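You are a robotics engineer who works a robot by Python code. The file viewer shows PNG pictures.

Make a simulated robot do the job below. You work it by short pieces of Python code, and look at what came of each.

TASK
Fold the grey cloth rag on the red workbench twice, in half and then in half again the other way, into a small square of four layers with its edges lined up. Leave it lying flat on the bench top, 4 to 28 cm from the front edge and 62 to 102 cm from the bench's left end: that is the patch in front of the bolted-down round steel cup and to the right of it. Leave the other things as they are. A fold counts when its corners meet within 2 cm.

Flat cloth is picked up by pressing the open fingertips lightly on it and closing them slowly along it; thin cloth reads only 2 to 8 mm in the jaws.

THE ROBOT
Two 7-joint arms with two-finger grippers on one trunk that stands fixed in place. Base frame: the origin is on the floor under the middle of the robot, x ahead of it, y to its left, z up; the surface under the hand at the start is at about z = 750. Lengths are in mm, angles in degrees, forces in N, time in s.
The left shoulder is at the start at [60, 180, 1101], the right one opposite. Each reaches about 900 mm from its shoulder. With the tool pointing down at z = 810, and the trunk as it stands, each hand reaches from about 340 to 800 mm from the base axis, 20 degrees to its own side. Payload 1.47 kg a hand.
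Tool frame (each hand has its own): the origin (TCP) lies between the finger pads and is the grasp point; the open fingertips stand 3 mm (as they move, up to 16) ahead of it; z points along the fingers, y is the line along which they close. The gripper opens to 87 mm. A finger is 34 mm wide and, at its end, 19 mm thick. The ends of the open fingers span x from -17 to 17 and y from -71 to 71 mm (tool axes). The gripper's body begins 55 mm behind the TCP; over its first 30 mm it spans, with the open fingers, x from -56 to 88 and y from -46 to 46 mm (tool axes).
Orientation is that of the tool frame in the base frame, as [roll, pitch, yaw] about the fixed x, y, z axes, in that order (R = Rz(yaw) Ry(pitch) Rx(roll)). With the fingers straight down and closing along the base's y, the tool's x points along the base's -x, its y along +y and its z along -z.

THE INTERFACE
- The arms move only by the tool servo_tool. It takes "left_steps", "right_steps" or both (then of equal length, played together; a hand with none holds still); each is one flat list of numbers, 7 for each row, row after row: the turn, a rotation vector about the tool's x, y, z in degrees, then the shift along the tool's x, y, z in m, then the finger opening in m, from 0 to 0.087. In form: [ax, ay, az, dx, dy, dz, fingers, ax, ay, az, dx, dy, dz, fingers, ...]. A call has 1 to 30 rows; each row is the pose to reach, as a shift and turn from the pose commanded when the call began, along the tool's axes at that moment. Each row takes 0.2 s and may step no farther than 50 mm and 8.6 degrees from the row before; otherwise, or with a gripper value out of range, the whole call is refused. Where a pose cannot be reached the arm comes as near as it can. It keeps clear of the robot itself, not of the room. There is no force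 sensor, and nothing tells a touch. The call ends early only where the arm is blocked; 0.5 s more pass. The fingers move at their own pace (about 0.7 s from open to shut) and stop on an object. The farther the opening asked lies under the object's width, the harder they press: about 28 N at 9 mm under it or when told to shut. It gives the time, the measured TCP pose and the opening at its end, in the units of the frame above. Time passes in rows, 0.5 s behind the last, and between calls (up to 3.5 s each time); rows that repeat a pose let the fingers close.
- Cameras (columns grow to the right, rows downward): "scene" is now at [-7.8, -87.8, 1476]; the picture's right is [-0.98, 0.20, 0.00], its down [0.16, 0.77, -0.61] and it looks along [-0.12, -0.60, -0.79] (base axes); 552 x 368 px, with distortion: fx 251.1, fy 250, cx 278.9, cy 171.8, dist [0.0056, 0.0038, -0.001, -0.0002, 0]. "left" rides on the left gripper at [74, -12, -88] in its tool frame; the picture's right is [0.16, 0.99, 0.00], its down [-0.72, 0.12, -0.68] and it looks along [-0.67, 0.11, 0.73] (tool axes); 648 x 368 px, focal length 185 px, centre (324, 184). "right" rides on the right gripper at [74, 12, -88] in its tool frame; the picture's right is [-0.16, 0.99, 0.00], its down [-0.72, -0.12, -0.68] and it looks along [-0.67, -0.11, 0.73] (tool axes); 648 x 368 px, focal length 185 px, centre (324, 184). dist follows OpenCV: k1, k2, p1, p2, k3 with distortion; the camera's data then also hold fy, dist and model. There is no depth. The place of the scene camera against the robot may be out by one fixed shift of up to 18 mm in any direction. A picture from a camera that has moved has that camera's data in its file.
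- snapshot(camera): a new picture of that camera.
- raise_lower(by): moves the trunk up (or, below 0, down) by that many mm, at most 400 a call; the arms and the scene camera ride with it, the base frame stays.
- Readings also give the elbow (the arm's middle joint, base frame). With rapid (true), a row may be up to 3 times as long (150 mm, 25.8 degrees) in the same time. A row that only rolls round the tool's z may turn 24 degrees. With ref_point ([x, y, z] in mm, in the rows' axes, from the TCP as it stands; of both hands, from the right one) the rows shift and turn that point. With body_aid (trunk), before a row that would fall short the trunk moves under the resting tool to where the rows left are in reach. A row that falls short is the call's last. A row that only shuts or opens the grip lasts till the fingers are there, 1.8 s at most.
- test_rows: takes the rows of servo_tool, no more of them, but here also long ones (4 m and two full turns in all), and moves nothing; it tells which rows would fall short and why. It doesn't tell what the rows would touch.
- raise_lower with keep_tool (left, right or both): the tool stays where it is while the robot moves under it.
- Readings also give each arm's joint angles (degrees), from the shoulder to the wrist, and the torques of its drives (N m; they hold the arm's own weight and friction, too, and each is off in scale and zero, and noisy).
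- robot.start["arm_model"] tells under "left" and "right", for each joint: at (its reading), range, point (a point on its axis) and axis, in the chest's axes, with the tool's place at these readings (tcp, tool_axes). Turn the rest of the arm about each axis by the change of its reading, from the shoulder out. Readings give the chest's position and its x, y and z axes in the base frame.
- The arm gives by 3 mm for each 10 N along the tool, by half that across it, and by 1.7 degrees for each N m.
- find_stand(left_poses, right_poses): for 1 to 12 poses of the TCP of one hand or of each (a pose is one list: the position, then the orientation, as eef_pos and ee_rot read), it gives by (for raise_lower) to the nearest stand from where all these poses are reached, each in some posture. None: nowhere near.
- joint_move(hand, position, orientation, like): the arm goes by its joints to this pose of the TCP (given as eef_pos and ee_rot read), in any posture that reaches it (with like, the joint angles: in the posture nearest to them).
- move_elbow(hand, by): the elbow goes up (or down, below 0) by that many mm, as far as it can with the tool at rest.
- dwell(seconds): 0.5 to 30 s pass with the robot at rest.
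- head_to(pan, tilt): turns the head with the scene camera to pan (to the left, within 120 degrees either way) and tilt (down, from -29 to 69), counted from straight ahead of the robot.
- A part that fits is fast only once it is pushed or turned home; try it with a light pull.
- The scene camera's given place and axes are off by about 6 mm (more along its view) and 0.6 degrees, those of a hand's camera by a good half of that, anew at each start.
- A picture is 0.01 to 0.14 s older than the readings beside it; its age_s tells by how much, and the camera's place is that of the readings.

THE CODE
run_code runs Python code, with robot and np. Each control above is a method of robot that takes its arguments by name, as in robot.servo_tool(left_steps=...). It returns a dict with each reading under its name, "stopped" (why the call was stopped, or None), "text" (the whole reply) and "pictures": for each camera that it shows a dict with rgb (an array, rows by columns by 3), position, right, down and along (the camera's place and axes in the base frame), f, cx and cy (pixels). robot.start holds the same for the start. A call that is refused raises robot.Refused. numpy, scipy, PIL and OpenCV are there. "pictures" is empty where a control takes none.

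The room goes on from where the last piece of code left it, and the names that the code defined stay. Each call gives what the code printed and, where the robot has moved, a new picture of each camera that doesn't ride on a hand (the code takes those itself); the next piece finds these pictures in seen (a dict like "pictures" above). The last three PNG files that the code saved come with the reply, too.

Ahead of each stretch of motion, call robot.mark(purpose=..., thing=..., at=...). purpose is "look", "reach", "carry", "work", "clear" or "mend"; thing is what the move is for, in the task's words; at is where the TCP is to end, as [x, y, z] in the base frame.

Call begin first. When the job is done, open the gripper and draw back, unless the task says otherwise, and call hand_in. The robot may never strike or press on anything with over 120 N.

Request:
begin()

```text
The code runs in /workdir/runs/start0.
clock: 0.0
left_eef_pos: [519.7, -62.3, 952.0]
left_ee_rot: [-179.9, 0.0, 180.0]
left_width: 86.8
left_joint angles: [-35.2, 49.0, -10.2, 96.9, -14.2, 45.0, 38.8]
left_joint torques: [-5.57, -20.35, 2.28, -6.62, -0.08, -0.09, 0.08]
left_elbow: [309.3, 95.7, 1356.7]
right_eef_pos: [344.7, -511.6, 994.8]
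right_ee_rot: [-179.9, 0.0, 180.0]
right_width: 87.0
right_joint angles: [37.3, 10.2, -8.1, 113.8, -18.6, 43.2, -32.9]
right_joint torques: [-0.93, -14.94, 3.05, -6.72, -0.37, 0.02, 0.16]
right_elbow: [139.5, -360.4, 1409.5]
trunk travel left (down, up): [-100.0, 130.0]
chest position: [31.5, 0.0, 1100.5]
chest axes: [[1.0, 0.0, 0.0], [0.0, 1.0, 0.0], [0.0, 0.0, 1.0]]
head pan, tilt: [-101.5, 52.2]
at 0 s; pictures: scene
```

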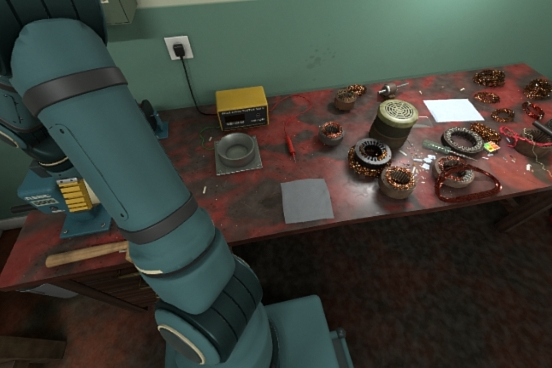

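```python
import cv2, json
from PIL import Image
print(robot.start.keys())
print(robot.start['text'])
p=robot.start['pictures']['scene']
for k,v in p.items():
    if k!='rgb': print(k,v)
def save(rgb,name,box=None,s=1):
    im=Image.fromarray(rgb)
    if box: im=im.crop(box)
    im=im.resize((int(im.width*s),int(im.height*s)),Image.BICUBIC)
    im.save(name)
save(p['rgb'],'a.png',None,3)
r=robot.snapshot(camera='right'); pr=r['pictures']['right']
save(pr['rgb'],'b.png',None,2)
r=robot.snapshot(camera='left'); pl=r['pictures']['left']
save(pl['rgb'],'c.png',None,2)
print(robot.start['arm_model'])
```

```text
dict_keys(['stopped', 'text', 'clock', 'left_eef_pos', 'left_ee_rot', 'left_width', 'left_joint angles', 'left_joint torques', 'left_elbow', 'right_eef_pos', 'right_ee_rot', 'right_width', 'right_joint angles', 'right_joint torques', 'right_elbow', 'trunk travel left (down, up)', 'chest position', 'chest axes', 'head pan, tilt', 'pictures', 'arm_model'])
clock: 0.0
left_eef_pos: [519.7, -62.3, 952.0]
left_ee_rot: [-179.9, 0.0, 180.0]
left_width: 86.8
left_joint angles: [-35.2, 49.0, -10.2, 96.9, -14.2, 45.0, 38.8]
left_joint torques: [-5.57, -20.35, 2.28, -6.62, -0.08, -0.09, 0.08]
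left_elbow: [309.3, 95.7, 1356.7]
right_eef_pos: [344.7, -511.6, 994.8]
right_ee_rot: [-179.9, 0.0, 180.0]
right_width: 87.0
right_joint angles: [37.3, 10.2, -8.1, 113.8, -18.6, 43.2, -32.9]
right_joint torques: [-0.93, -14.94, 3.05, -6.72, -0.37, 0.02, 0.16]
right_elbow: [139.5, -360.4, 1409.5]
trunk travel left (down, up): [-100.0, 130.0]
chest position: [31.5, 0.0, 1100.5]
chest axes: [[1.0, 0.0, 0.0], [0.0, 1.0, 0.0], [0.0, 0.0, 1.0]]
head pan, tilt: [-101.5, 52.2]
position [  -7.8  -87.8 1476. ]
right [-0.98    0.1989  0.    ]
down [ 0.1572  0.7743 -0.613 ]
along [-0.122  -0.6008 -0.7901]
f 251.1
cx 278.9
cy 171.8
fy 250.0
dist [ 0.0056  0.0038 -0.001  -0.0002  0.    ]
model radial
age_s 0.098
{'left': {'at': [-35.16, 48.96, -10.19, 96.93, -14.22, 44.98, 38.78], 'range': [[-129.0, 129.0], [-84.0, 118.0], [-147.0, 147.0], [2.0, 147.0], [-164.0, 164.0], [-115.0, 115.0], [-172.0, 172.0]], 'point': [[30.0, 122.9, -155.6], [30.0, 179.7, 0.0], [97.3, 159.7, 83.6], [278.1, 95.6, 255.5], [363.2, 39.0, 205.1], [489.1, -62.1, 43.5], [489.1, -62.1, -26.5]], 'axis': [[0.0, 0.3429, 0.9394], [0.5758, 0.768, -0.2803], [-0.6167, 0.1829, -0.7657], [0.4718, 0.8645, -0.1735], [-0.5511, 0.4427, 0.7073], [0.6264, 0.7795, 0.0001], [-0.0001, 0.0, 1.0]], 'slides': [False, False, False, False, False, False, False], 'tcp': [489.2, -62.1, -148.9], 'tool_axes': [[-1.0, 0.0, -0.0001], [0.0, 1.0, 0.0], [0.0001, 0.0, -1.0]]}, 'right': {'at': [37.28, 10.21, -8.1, 113.8, -18.57, 43.16, -32.91], 'range': [[-129.0, 129.0], [-84.0, 118.0], [-147.0, 147.0], [2.0, 147.0], [-164.0, 164.0], [-115.0, 115.0], [-172.0, 172.0]], 'point': [[30.0, -122.9, -155.6], [30.0, -179.7, 0.0], [45.4, -227.6, 96.9], [107.2, -361.7, 307.9], [184.3, -425.8, 253.8], [315.5, -510.7, 87.2], [315.5, -510.7, 17.2]], 'axis': [[0.0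, 0.3429, -0.9394], [0.6057, 0.7475, 0.2729], [0.141, -0.4383, 0.8877], [0.71, 0.6697, 0.2179], [0.5744, -0.3717, -0.7293], [0.5433, 0.8396, 0.0], [0.0001, 0.0, -1.0]], 'slides': [False, False, False, False, False, False, False], 'tcp': [315.6, -510.8, -105.2], 'tool_axes': [[-1.0, -0.0001, -0.0001], [-0.0001, 1.0, 0.0], [0.0001, 0.0, -1.0]]}}
at 0 s; pictures: a.png, b.png, c.png
```

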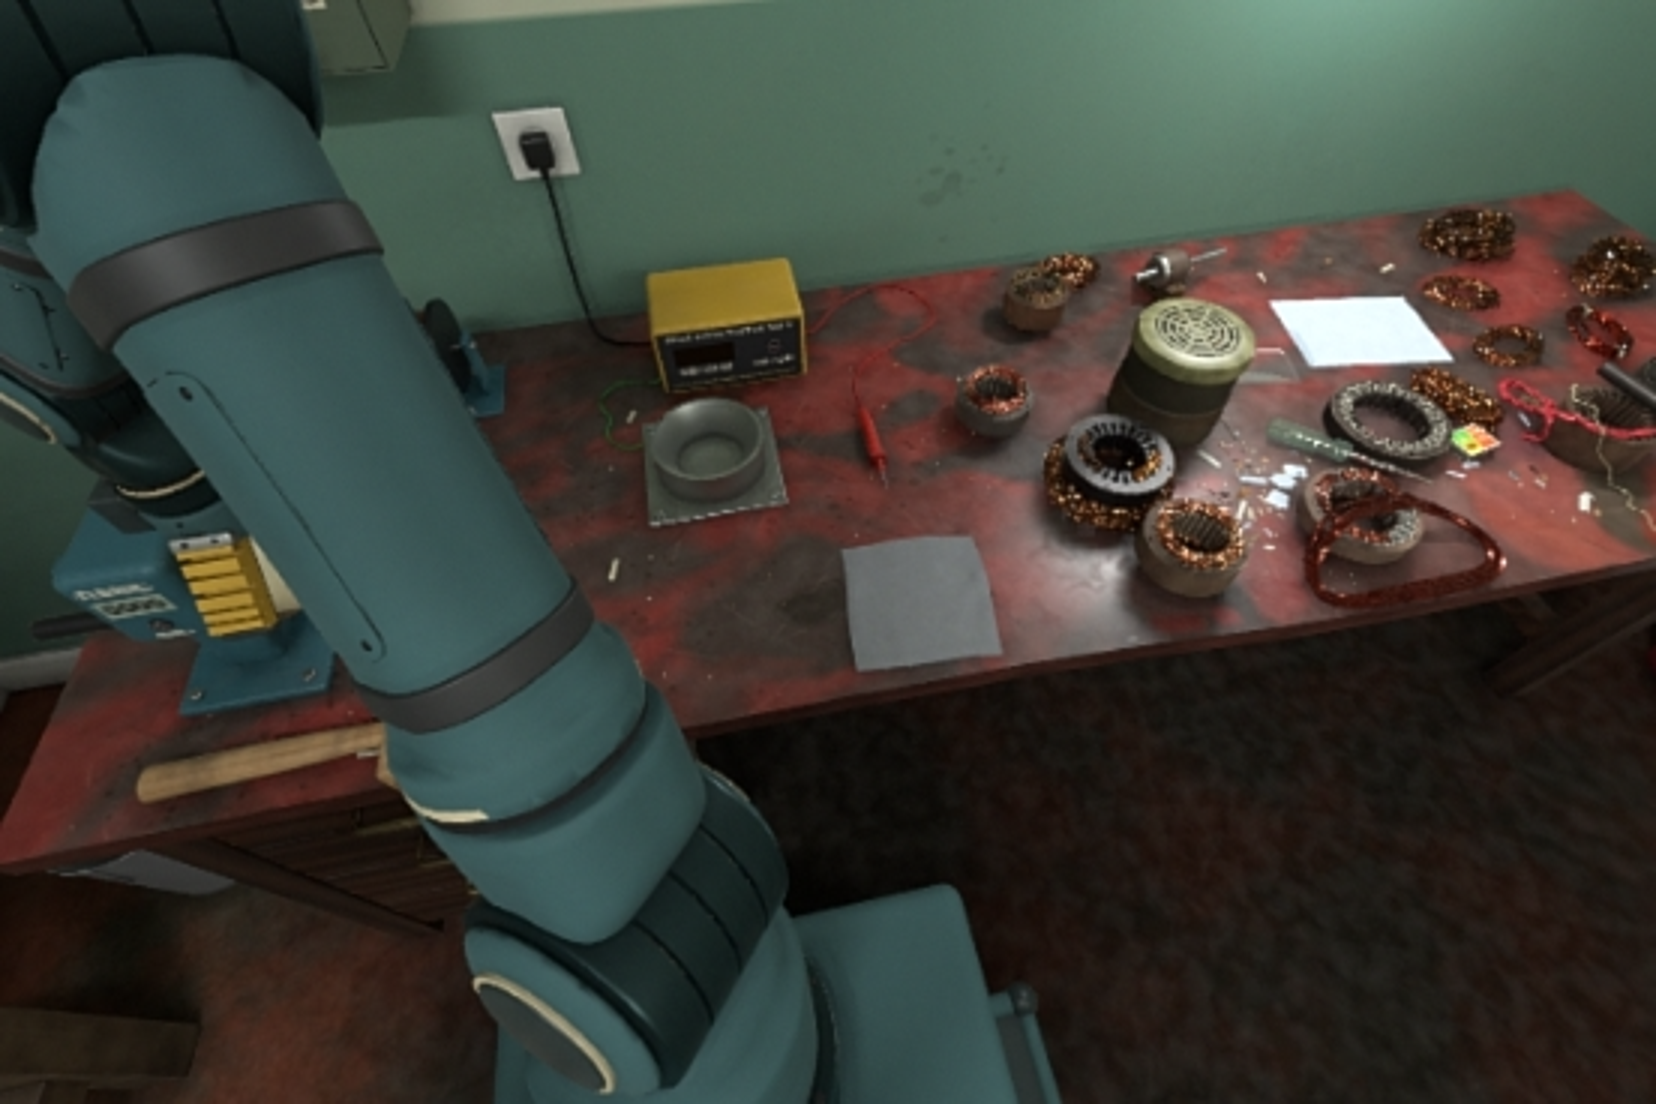

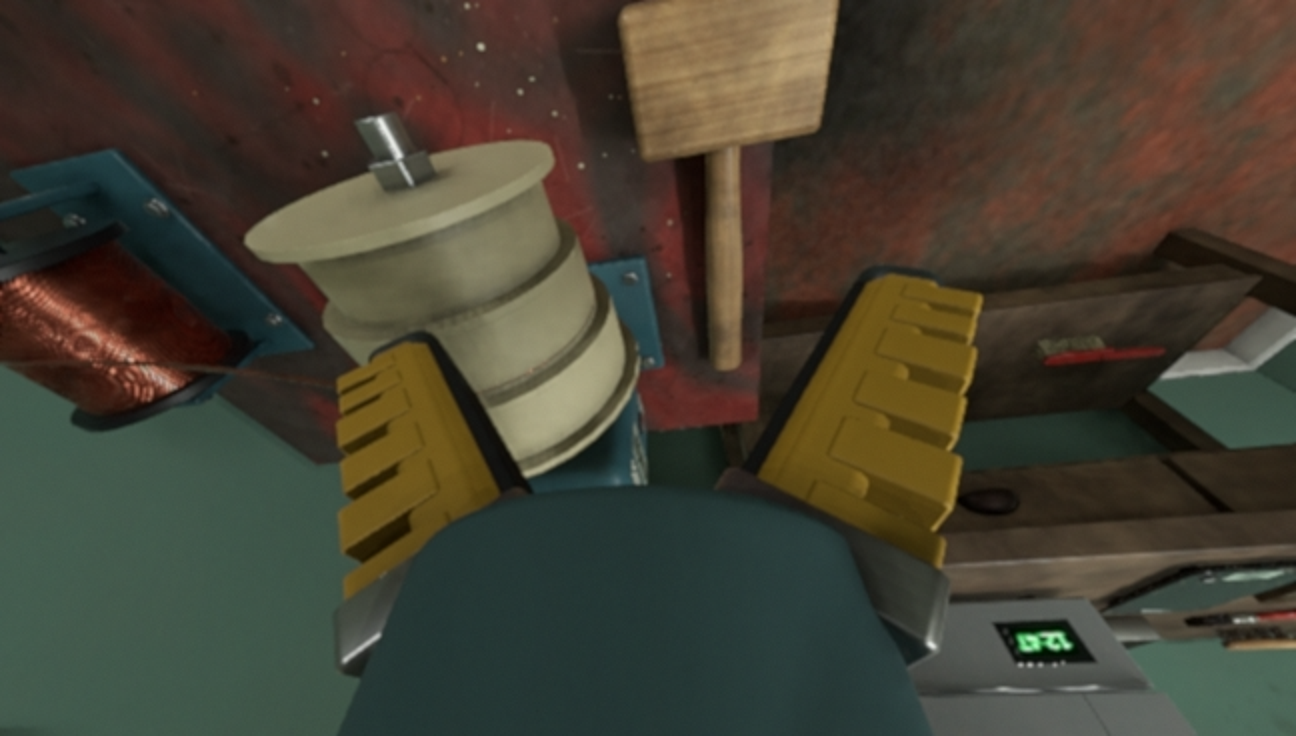

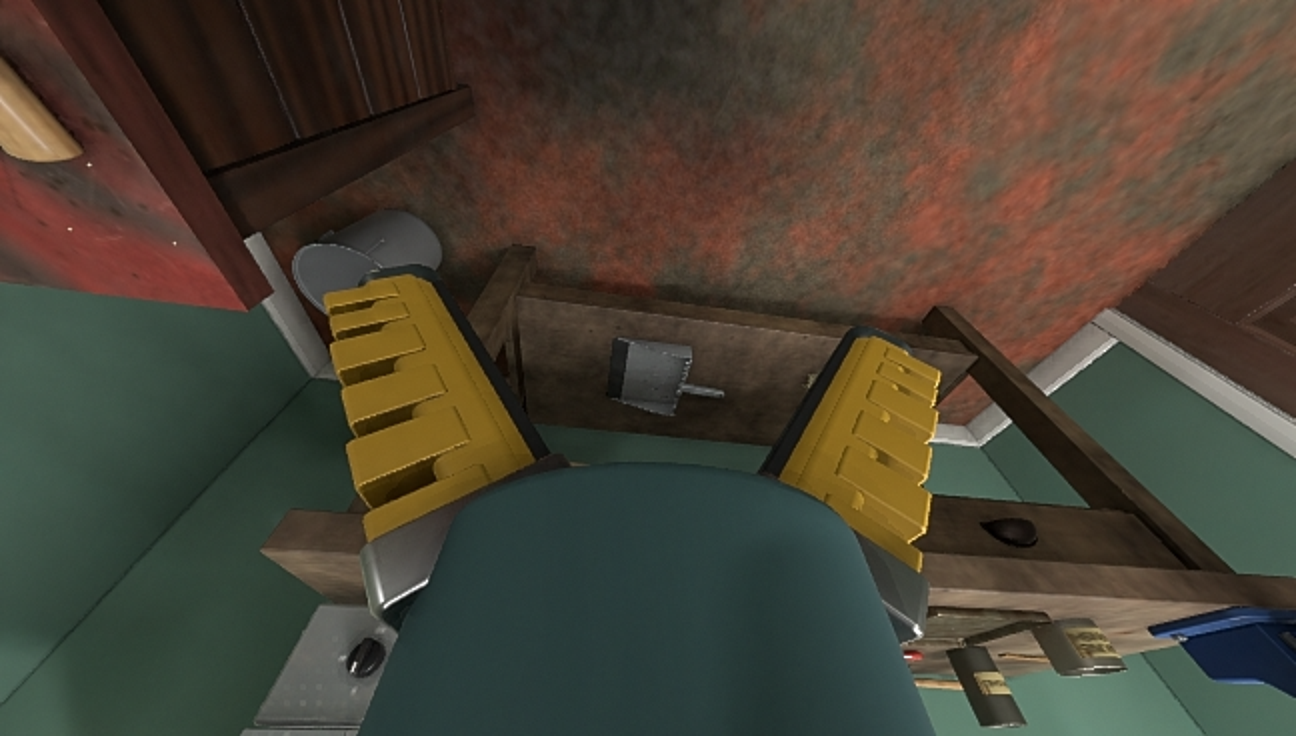

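```python
from scipy.spatial.transform import Rotation as Rot
def ray(p,uv):
    uv=np.array(uv,float).reshape(-1,1,2)
    K=np.array([[p['f'],0,p['cx']],[0,p.get('fy',p['f']),p['cy']],[0,0,1]])
    d=np.array(p.get('dist',np.zeros(5)),float)
    n=cv2.undistortPoints(uv,K,d).reshape(-1,2)
    return n[:,:1]*np.array(p['right'])+n[:,1:]*np.array(p['down'])+np.array(p['along'])
def bp(p,uv,z=750):
    d=ray(p,uv); o=np.array(p['position'])
    return o+d*((z-o[2])/d[:,2:3])
def proj(p,P):
    P=np.array(P,float).reshape(-1,3)-np.array(p['position'])
    c=np.stack([P@np.array(p['right']),P@np.array(p['down']),P@np.array(p['along'])],1)
    K=np.array([[p['f'],0,p['cx']],[0,p.get('fy',p['f']),p['cy']],[0,0,1]])
    return cv2.projectPoints(c,np.zeros(3),np.zeros(3),K,np.array(p.get('dist',np.zeros(5)),float))[0].reshape(-1,2)
def ortho(p,x0,x1,y0,y1,z=750,s=2):
    # picture: columns = -x (bench left at left), rows = +y (front edge at the bottom)
    xs=np.arange(x1,x0,-1/s); ys=np.arange(y0,y1,1/s)
    X,Y=np.meshgrid(xs,ys)
    P=np.stack([X,Y,np.full_like(X,z)],-1).reshape(-1,3)
    uv=proj(p,P).reshape(*X.shape,2).astype(np.float32)
    return cv2.remap(p['rgb'],uv[...,0],uv[...,1],cv2.INTER_CUBIC)
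def grid(im,x0,x1,y0,y1,s,step=50):
    im=im.copy()
    for x in range(int(np.ceil(x0/step))*step,int(x1)+1,step):
        c=int((x1-x)*s); cv2.line(im,(c,0),(c,8),(255,255,0),1); cv2.putText(im,str(x),(c+2,20),0,0.4,(255,255,0),1)
        for y in range(int(np.ceil(y0/step))*step,int(y1)+1,step):
            rr=int((y-y0)*s); cv2.drawMarker(im,(c,rr),(255,255,0),0,5,1)
    for y in range(int(np.ceil(y0/step))*step,int(y1)+1,step):
        rr=int((y-y0)*s); cv2.putText(im,str(y),(2,rr-2),0,0.4,(0,255,255),1)
    return im
p0=p
u=lambda a:(np.array(a,float)+0.5)/3-0.5
print('rag',bp(p,u([[843,549],[972,536],[1002,654],[857,670]])))
print('edge',bp(p,u([[0,868],[690,730],[1000,672],[1400,606],[1640,563]])))
print('left end',bp(p,u([[0,830],[85,645]])))
print('cup plate',bp(p,u([[650,525],[788,503],[643,425],[768,408]])))
im=ortho(p,-700,900,-1000,-250,750,1)
Image.fromarray(grid(im,-700,900,-1000,-250,1,100)).save('a.png')
save(p['rgb'],'b.png',(250,150,370,240),10)
print('hand cam edge',bp(pr,np.array([[772,150],[757,420],[640,432],[320,463]])/2))
print('left cam edge',bp(pl,np.array([[55,0],[247,308],[0,283]])/2))
```

```text
rag [[-116.2998764  -590.68102272  750.        ]
 [-271.31165394 -578.69482332  750.        ]
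 [-254.65142203 -421.83834841  750.        ]
 [ -98.90895651 -434.32386209  750.        ]]
edge [[  684.49630883  -398.70084149   750.        ]
 [   78.63836897  -403.28763487   750.        ]
 [ -245.64597958  -402.18603312   750.        ]
 [ -707.41430589  -390.75965343   750.        ]
 [-1011.48596739  -388.05644299   750.        ]]
left end [[ 699.71273237 -434.65136816  750.        ]
 [ 701.79242253 -627.60857687  750.        ]]
cup plate [[ 105.02016261 -671.95297341  750.        ]
 [ -63.85366751 -672.72726221  750.        ]
 [ 105.7806745  -845.12798486  750.        ]
 [ -63.76335829 -844.29087066  750.        ]]
hand cam edge [[  357.89570335  -411.78279655   750.        ]
 [  699.2547824   -409.93590002   750.        ]
 [  700.29885832  -578.2266521    750.        ]
 [  698.84888171 -1102.98732645   750.        ]]
left cam edge [[ 487.40140742 -403.1675997   750.        ]
 [ 695.71443392 -413.82063052  750.        ]
 [ 701.6613586  -615.19095711  750.        ]]
at 0 s; pictures: a.png, b.png
```

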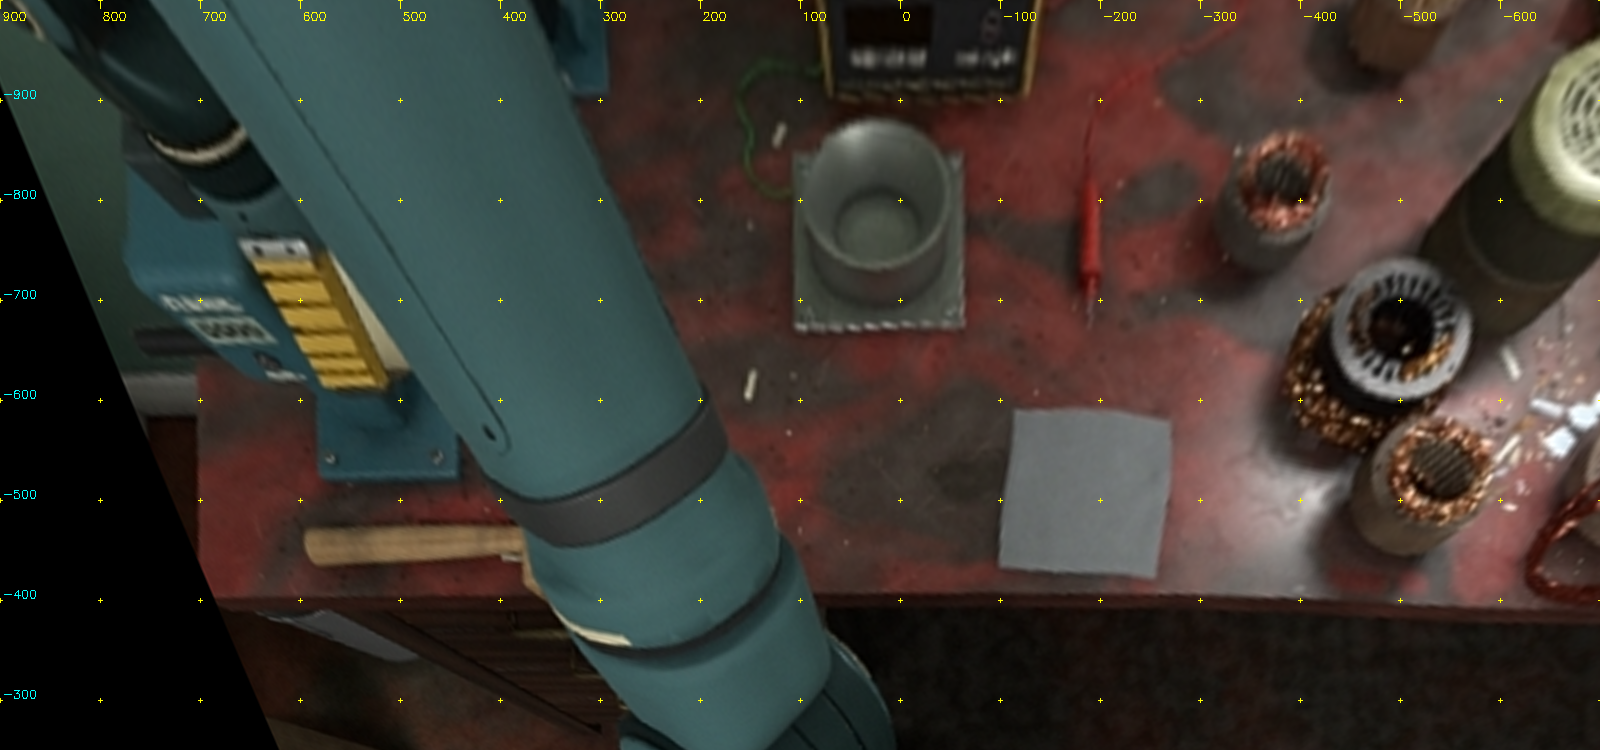

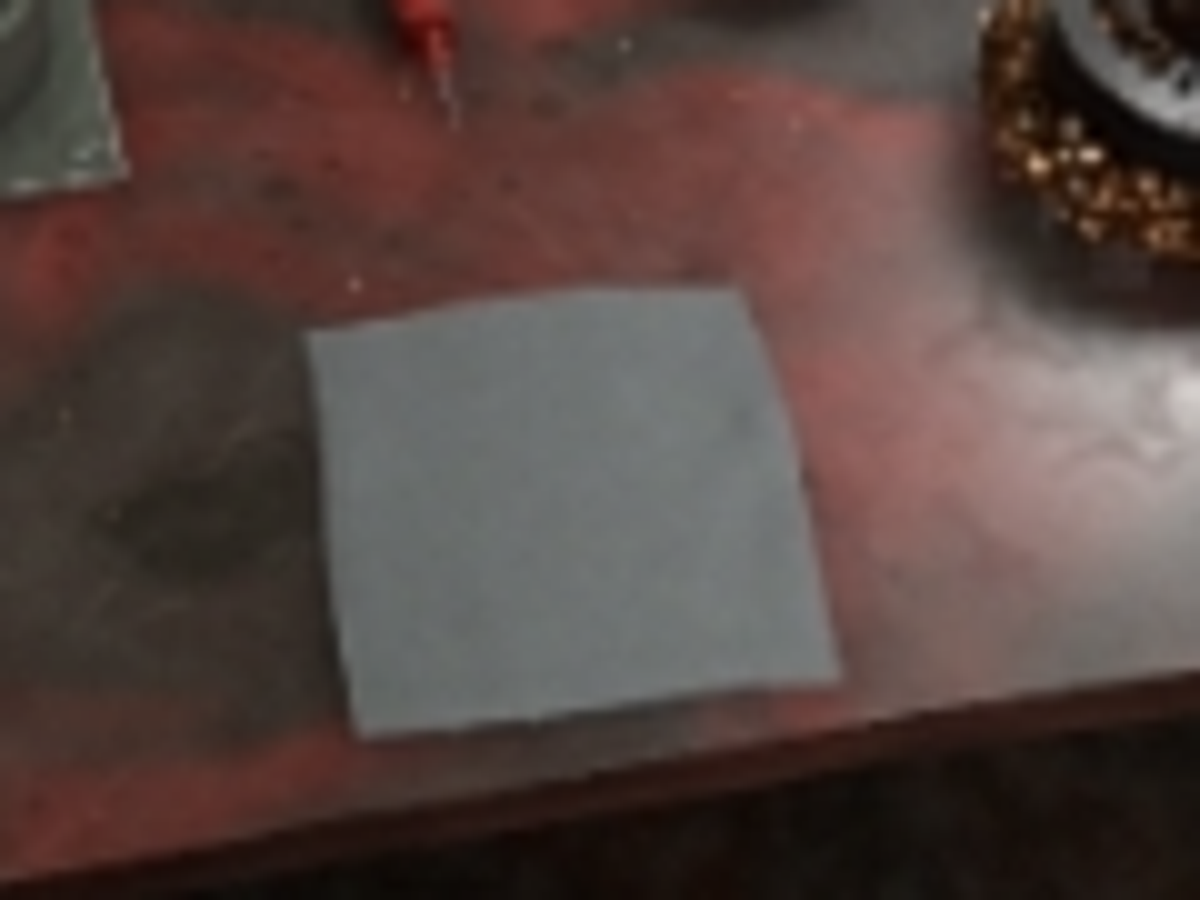

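```python
from scipy.spatial.transform import Slerp
def RR(yaw,tilt=0,pitch=0):
    # fingers down, tool x at heading yaw; tilt = turn about tool x; pitch = turn about tool y
    return Rot.from_euler('xyz',[180,0,yaw],degrees=True)*Rot.from_euler('x',tilt,degrees=True)*Rot.from_euler('y',pitch,degrees=True)
cmd={'p':np.array(robot.start['right_eef_pos'],float),'R':RR(180),'w':87.0}
def rows_of(poses):
    out=[]
    for P,R,w in poses:
        rv=(cmd['R'].inv()*R).as_rotvec(degrees=True)
        d=cmd['R'].inv().apply(np.array(P)-cmd['p'])/1000
        out+= [*map(float,rv),*map(float,d),float(np.clip(w,0,87))/1000]
    return out
def line(a,b,n,ease=False):
    s=Slerp([0,1],Rot.concatenate([a[1],b[1]]))
    o=[]
    for i in range(1,n+1):
        t=i/n
        if ease: t=t*t*(3-2*t)
        o.append((np.array(a[0])*(1-t)+np.array(b[0])*t,s(t),a[2]*(1-t)+b[2]*t))
    return o
def now(): return (cmd['p'].copy(),cmd['R'],cmd['w'])
last={}
def go(poses):
    global last
    r=robot.servo_tool(right_steps=rows_of(poses))
    cmd['p'],cmd['R'],cmd['w']=np.array(poses[-1][0],float),poses[-1][1],poses[-1][2]
    last=r
    print('stopped',r['stopped'],'t',r['clock'],'cmd',cmd['p'].round(1),'got',r['right_eef_pos'],r['right_ee_rot'],'w',r['right_width'])
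    print('  q',r['right_joint angles'],'tau',r['right_joint torques'],'elbow',r['right_elbow'],'chest',r['chest position'])
    return r
def test(poses):
    r=robot.test_rows(right_steps=rows_of(poses)); print(r['text']); return r
np.set_printoptions(suppress=True,precision=1)
print(RR(175,30).as_matrix())
test([([100,-500,990],RR(178),60),([-190,-450,860],RR(175),40),([-177,-440,765],RR(175),40),([-180,-490,830],RR(175,-20),0),([-190,-570,780],RR(175,-45),0),([-190,-620,830],RR(175,-45),0),
      ([-260,-540,830],RR(85),40),([-260,-540,765],RR(85),40),([-200,-545,830],RR(85,20),0),([-120,-550,780],RR(85,45),0)])
print(RR(175,-45).as_matrix(),RR(85,45).as_matrix())
save(pr['rgb'],'a.png',(150,120,500,340),4)
save(pl['rgb'],'b.png',(150,120,500,340),4)
```

```text
[[-1.   0.1 -0. ]
 [ 0.1  0.9 -0.5]
 [ 0.  -0.5 -0.9]]
every row is in reach
[[-1.   0.1  0.1]
 [ 0.1  0.7  0.7]
 [-0.   0.7 -0.7]] [[ 0.1  0.7 -0.7]
 [ 1.  -0.1  0.1]
 [ 0.  -0.7 -0.7]]
at 0 s; pictures: scene, a.png, b.png
```

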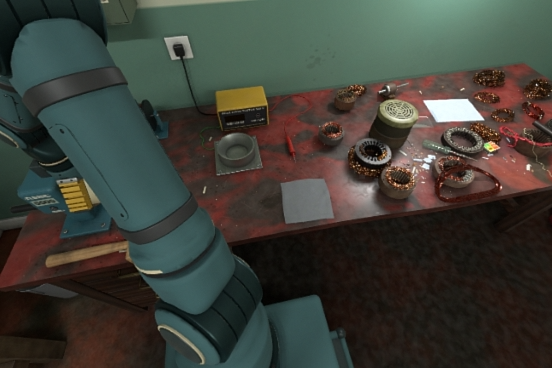

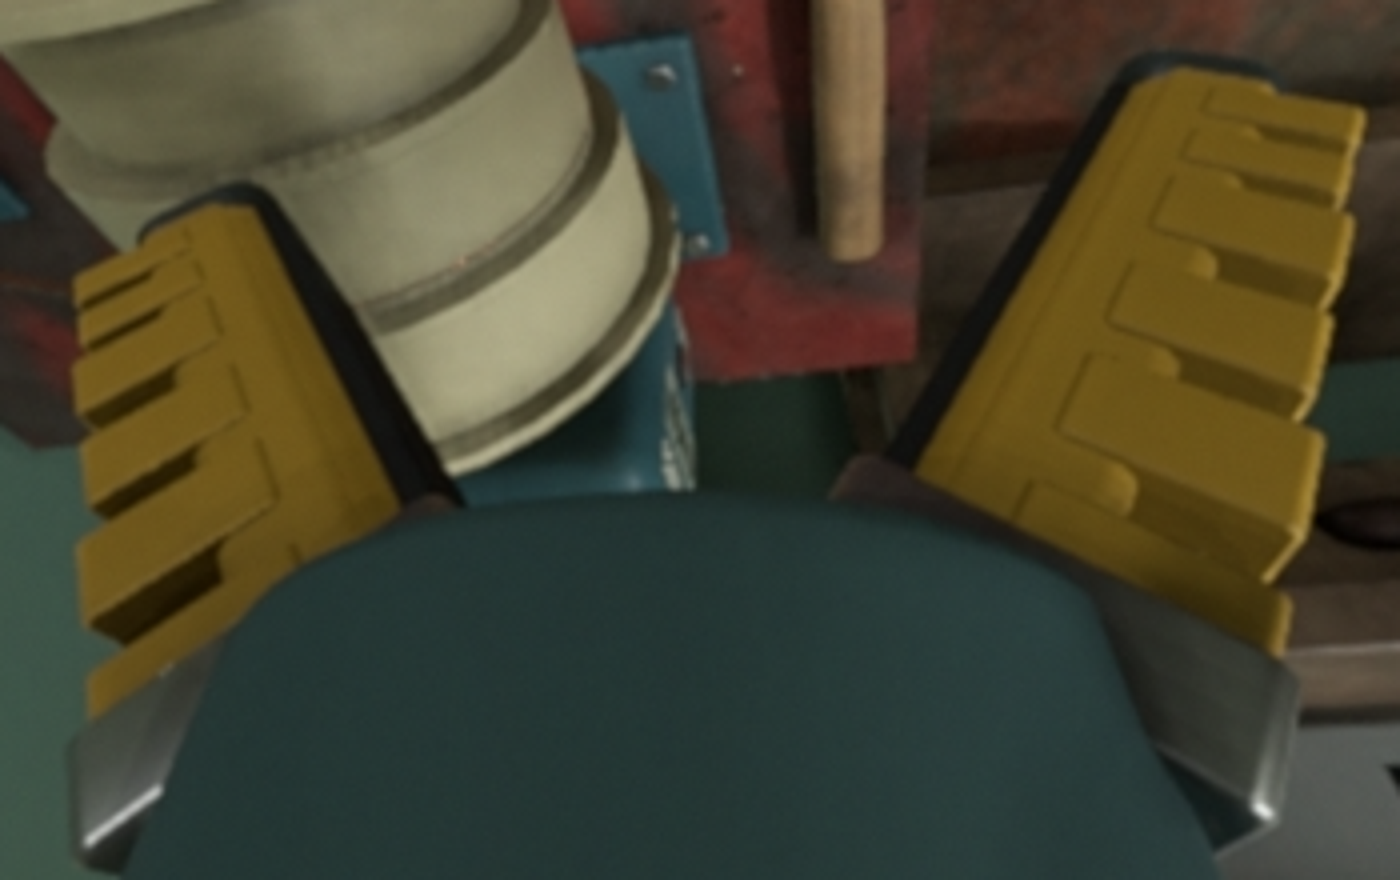

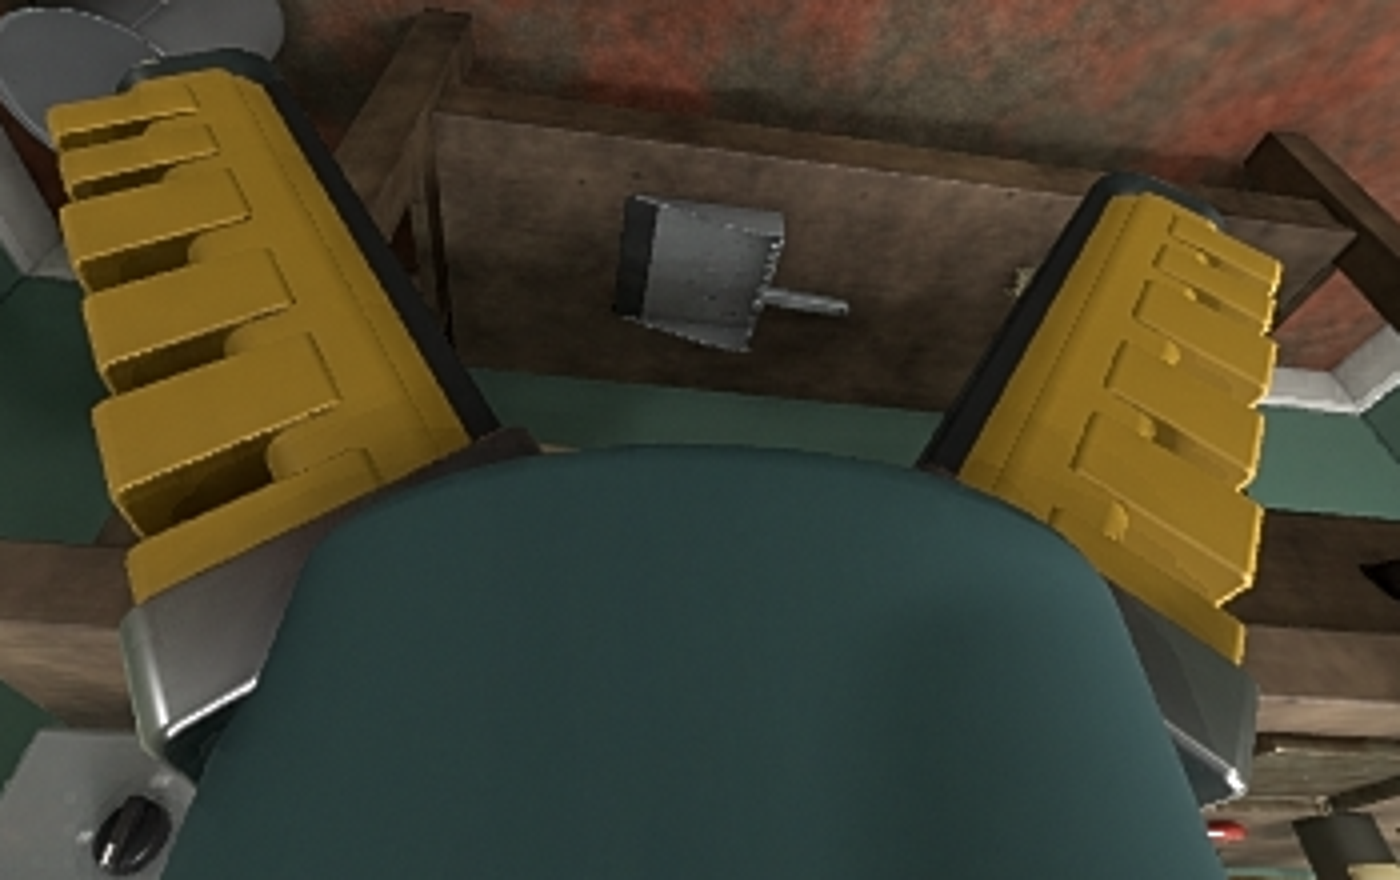

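```python
from scipy.interpolate import CubicSpline
def spline(keys,n,ease=True):
    P=np.array([k[0] for k in keys],float)
    d=np.r_[0,np.cumsum(np.linalg.norm(np.diff(P,axis=0),axis=1)+1e-6)]; d/=d[-1]
    cs=CubicSpline(d,P,bc_type='natural'); sl=Slerp(d,Rot.concatenate([k[1] for k in keys]))
    o=[]
    for i in range(1,n+1):
        t=i/n
        if ease: t=0.5*t+0.5*t*t*(3-2*t)
        t=min(t,1.0)
        o.append((cs(t),sl(t),float(np.interp(t,d,[k[2] for k in keys]))))
    return o
path=spline([now(),([150,-505,985],RR(178),75),([-80,-475,925],RR(176),52),([-185,-445,850],RR(175),40)],17)
robot.mark(purpose='reach',thing='grey cloth rag',at=[-185,-445,850])
r=go(path)
def snap(name='a.png',s=2,cam='right'):
    q=robot.snapshot(camera=cam)['pictures'][cam]
    if name: save(q['rgb'],name,None,s)
    return q
h1=snap('a.png')
print({k:v for k,v in h1.items() if k!='rgb'})
Image.fromarray(grid(ortho(h1,-320,120,-750,-370,750,3),-320,120,-750,-370,3)).save('b.png')
```

```text
stopped None t 4.5 cmd [-185. -445.  850.] got [-184.7, -444.8, 851.3] [179.6, 0.0, 174.8] w 41.8
  q [128.9, 23.1, -3.7, 129.7, 50.1, 19.1, -173.6] tau [4.48, -16.56, -1.29, -2.51, -0.36, 0.04, 0.13] elbow [-54.8, -418.7, 1354.6] chest [31.5, 0.1, 1100.0]
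{'position': array([-257.4, -427.4,  939.2]), 'right': array([0.2, 1. , 0. ]), 'down': array([ 0.7, -0.2,  0.7]), 'along': array([ 0.7, -0.2, -0.7]), 'f': 184.6, 'cx': 324.0, 'cy': 184.0, 'age_s': 0.093}
at 4 s; pictures: scene, a.png, b.png
```

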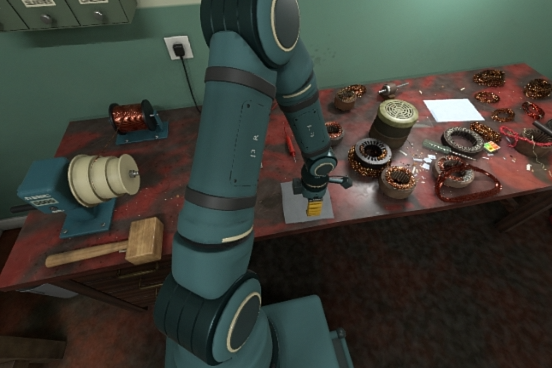

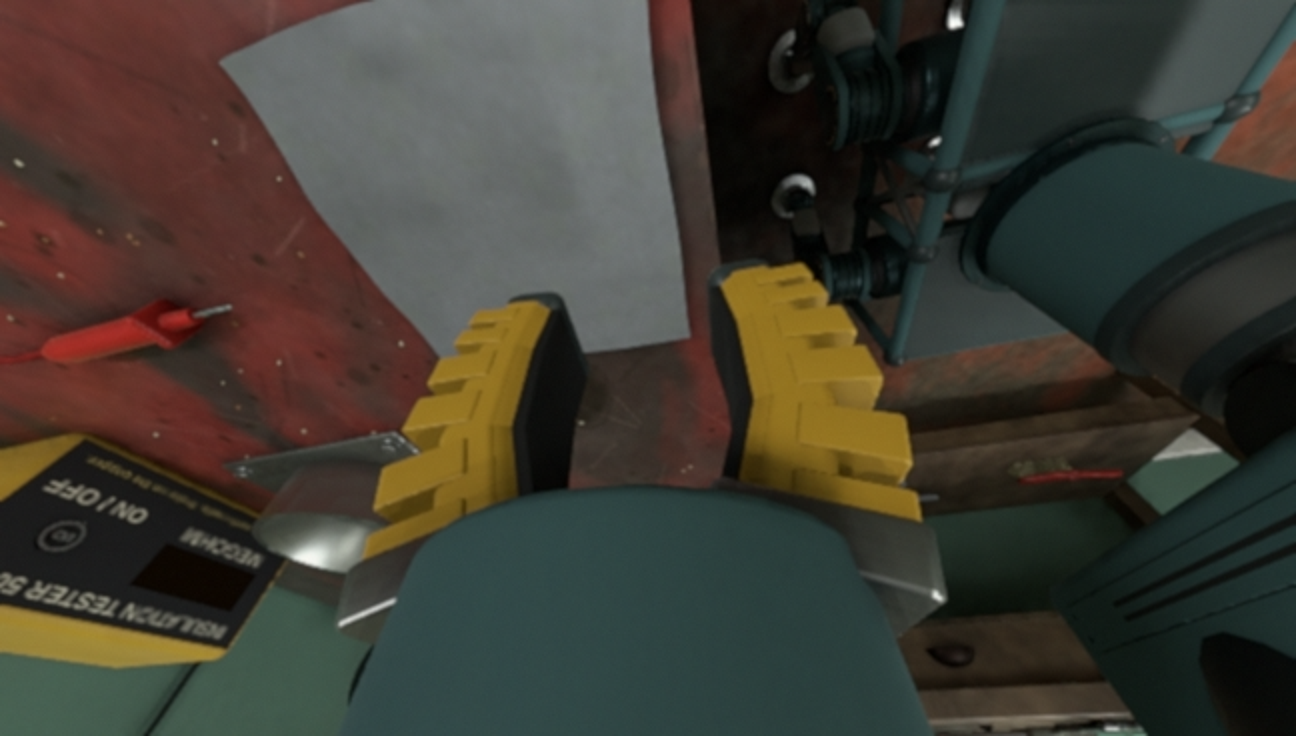

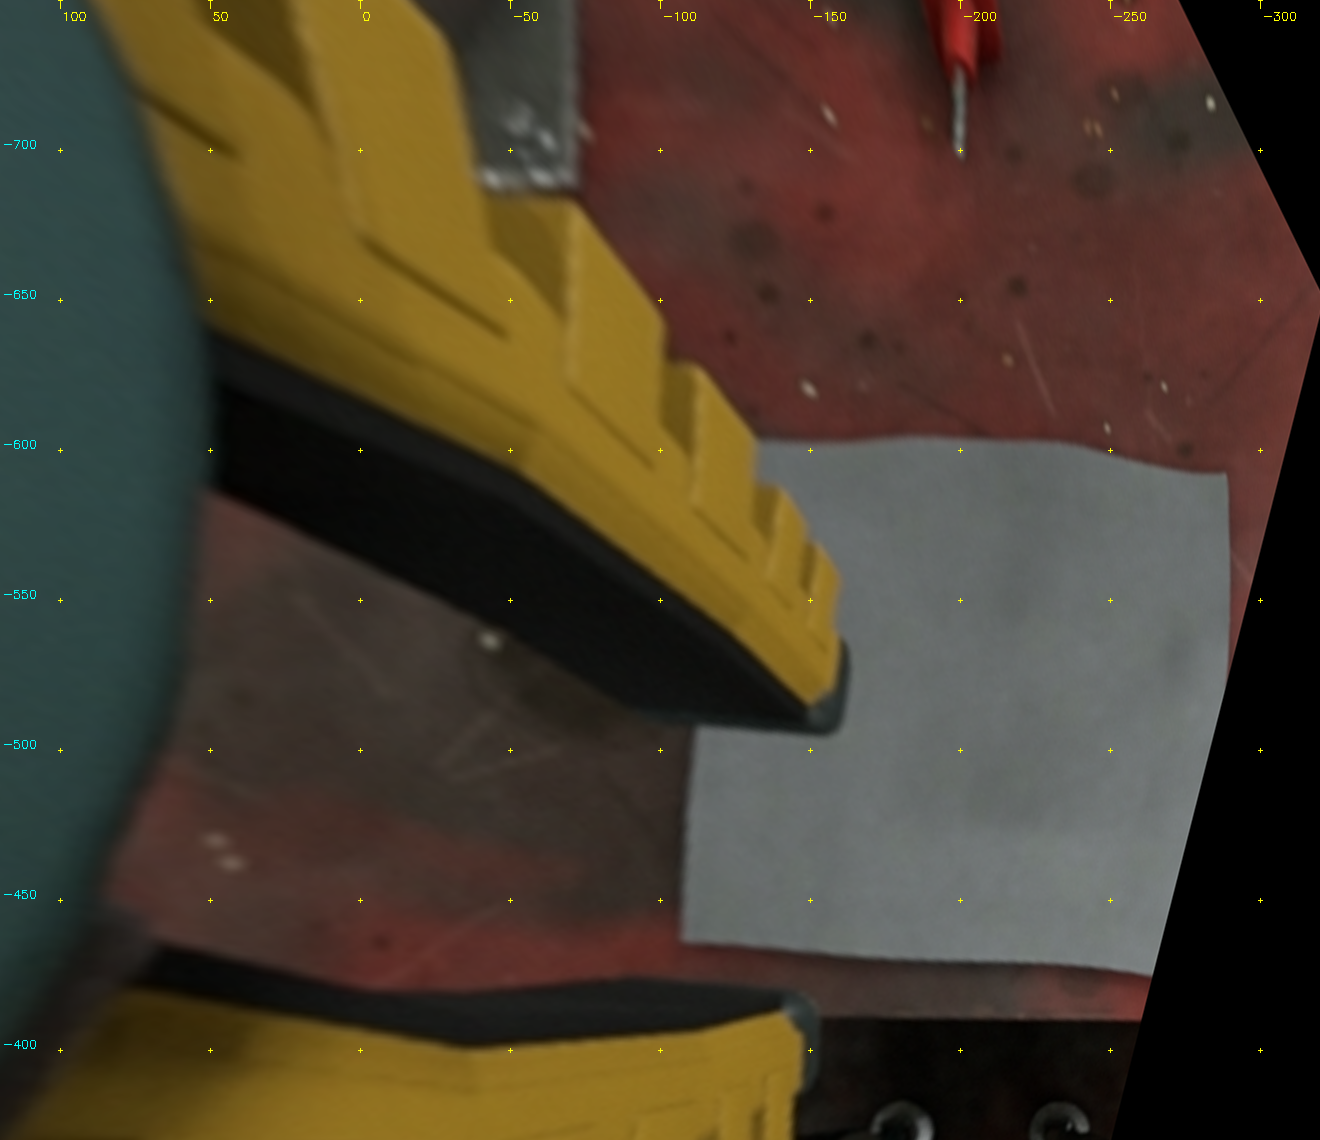

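```python
s1=last['pictures']['scene'] if 'scene' in last['pictures'] else seen['scene']
def enh(im,g=1.6): return np.clip(im.astype(float)*g,0,255).astype(np.uint8)
a=grid(enh(ortho(p0,-320,120,-750,-370,750,3)),-320,120,-750,-370,3)
Image.fromarray(a).save('a.png')
save(seen['scene']['rgb'],'b.png',(260,140,380,240),10)
print({k:v for k,v in seen['scene'].items() if k!='rgb'})
print(proj(seen['scene'],[[-184.7,-444.8,851.3],[-182.8,-424,836]]))
```

```text
{'position': array([  -7.8,  -87.6, 1475.5]), 'right': array([-1. ,  0.2,  0. ]), 'down': array([ 0.2,  0.8, -0.6]), 'along': array([-0.1, -0.6, -0.8]), 'f': 251.1, 'cx': 278.9, 'cy': 171.8, 'fy': 250.0, 'dist': array([ 0.,  0., -0., -0.,  0.]), 'model': 'radial', 'age_s': 0.121}
[[314.1 198.6]
 [314.9 207.5]]
at 4 s; pictures: a.png, b.png
```

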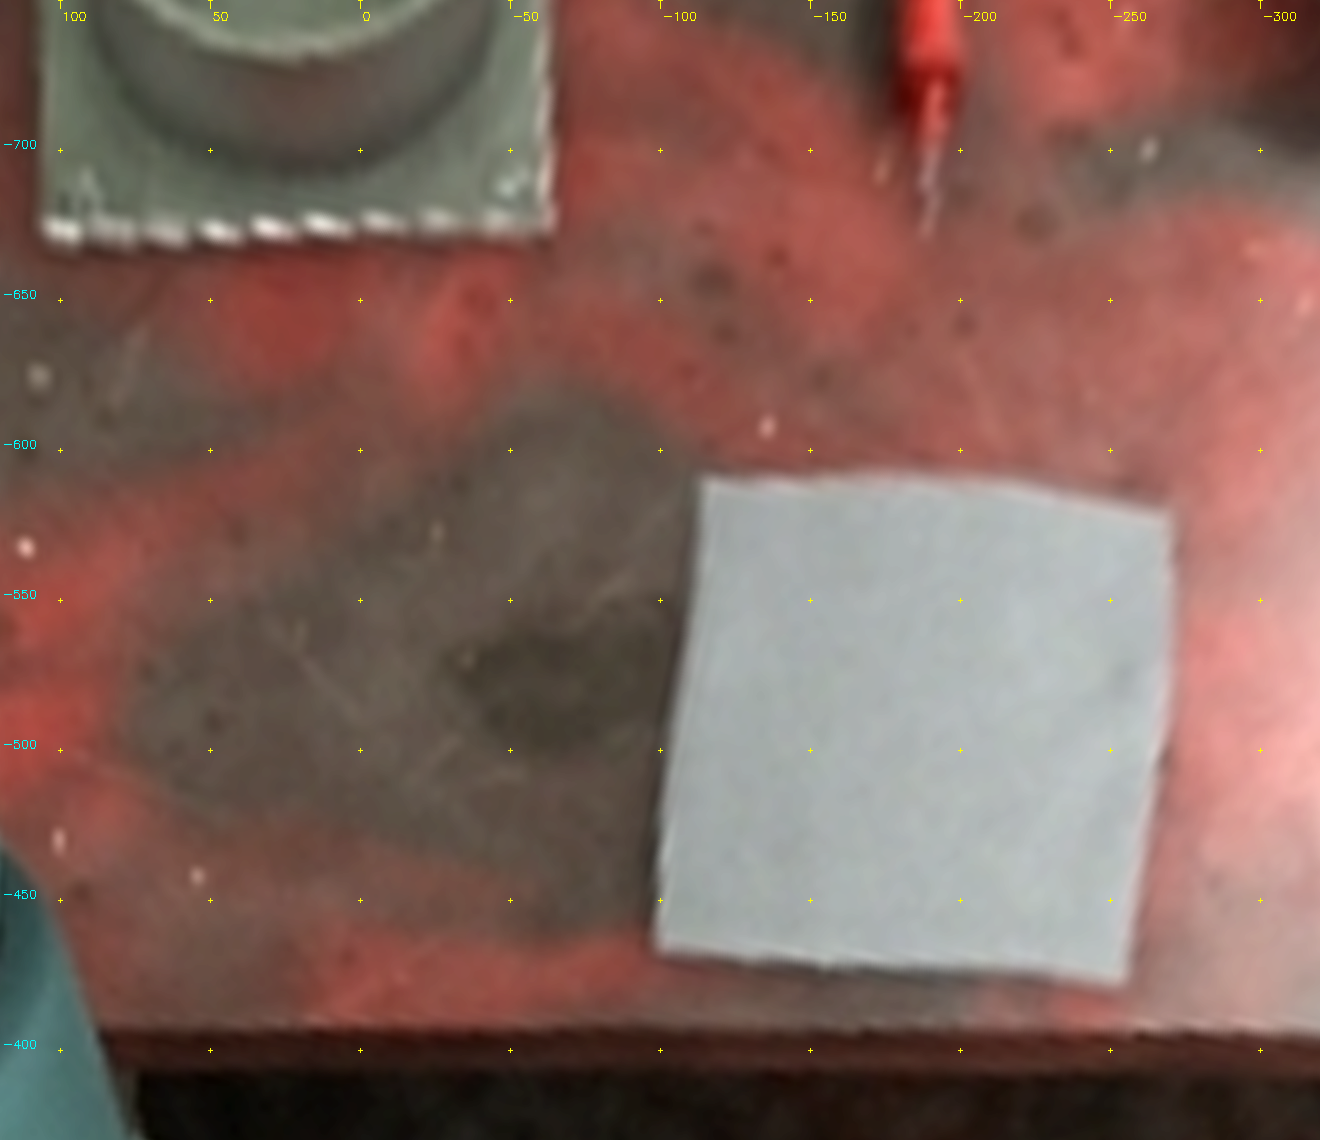

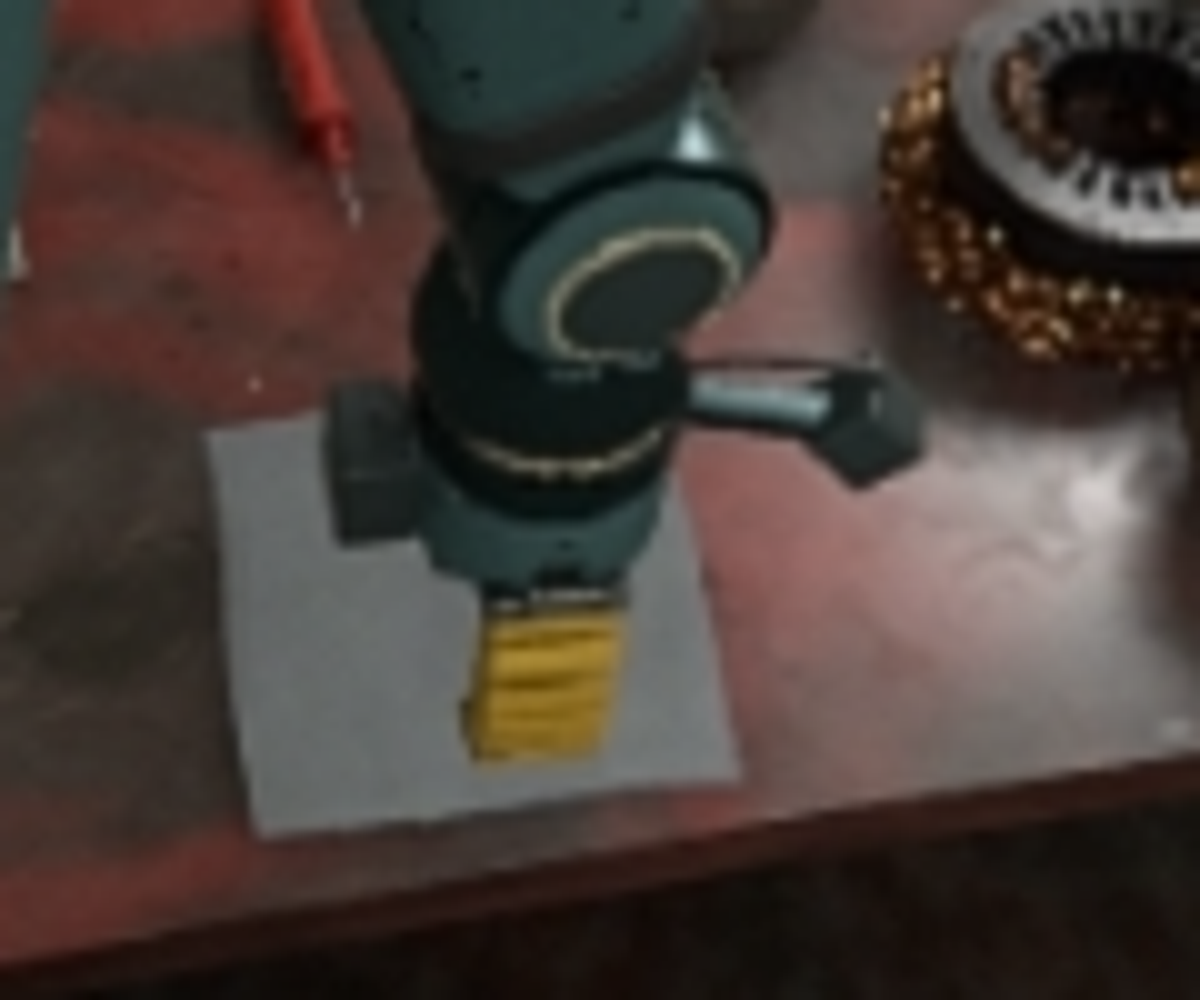

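```python
robot.mark(purpose='reach',thing='grey cloth rag',at=[-192,-446,802])
r=go(line(now(),([-192,-446,802],RR(175),36),4,True))
h2=snap('a.png')
print(h2['position'],h1['position'])
Image.fromarray(grid(enh(ortho(h2,-320,120,-750,-370,760,3)),-320,120,-750,-370,3)).save('b.png')
Image.fromarray(grid(enh(ortho(h1,-320,120,-750,-370,760,3)),-320,120,-750,-370,3)).save('c.png')
```

```text
stopped None t 4.7 cmd [-192. -446.  802.] got [-184.7, -444.9, 851.2] [179.6, 0.0, 174.8] w 41.8
  q [128.9, 23.1, -3.7, 129.7, 50.1, 19.1, -173.6] tau [4.74, -16.51, -1.26, -3.06, -0.42, 0.1, 0.22] elbow [-54.8, -418.1, 1353.2] chest [31.4, -0.1, 1100.0]
[-257.4 -427.5  939.1] [-257.4 -427.4  939.2]
at 5 s; pictures: scene, a.png, b.png, c.png
```

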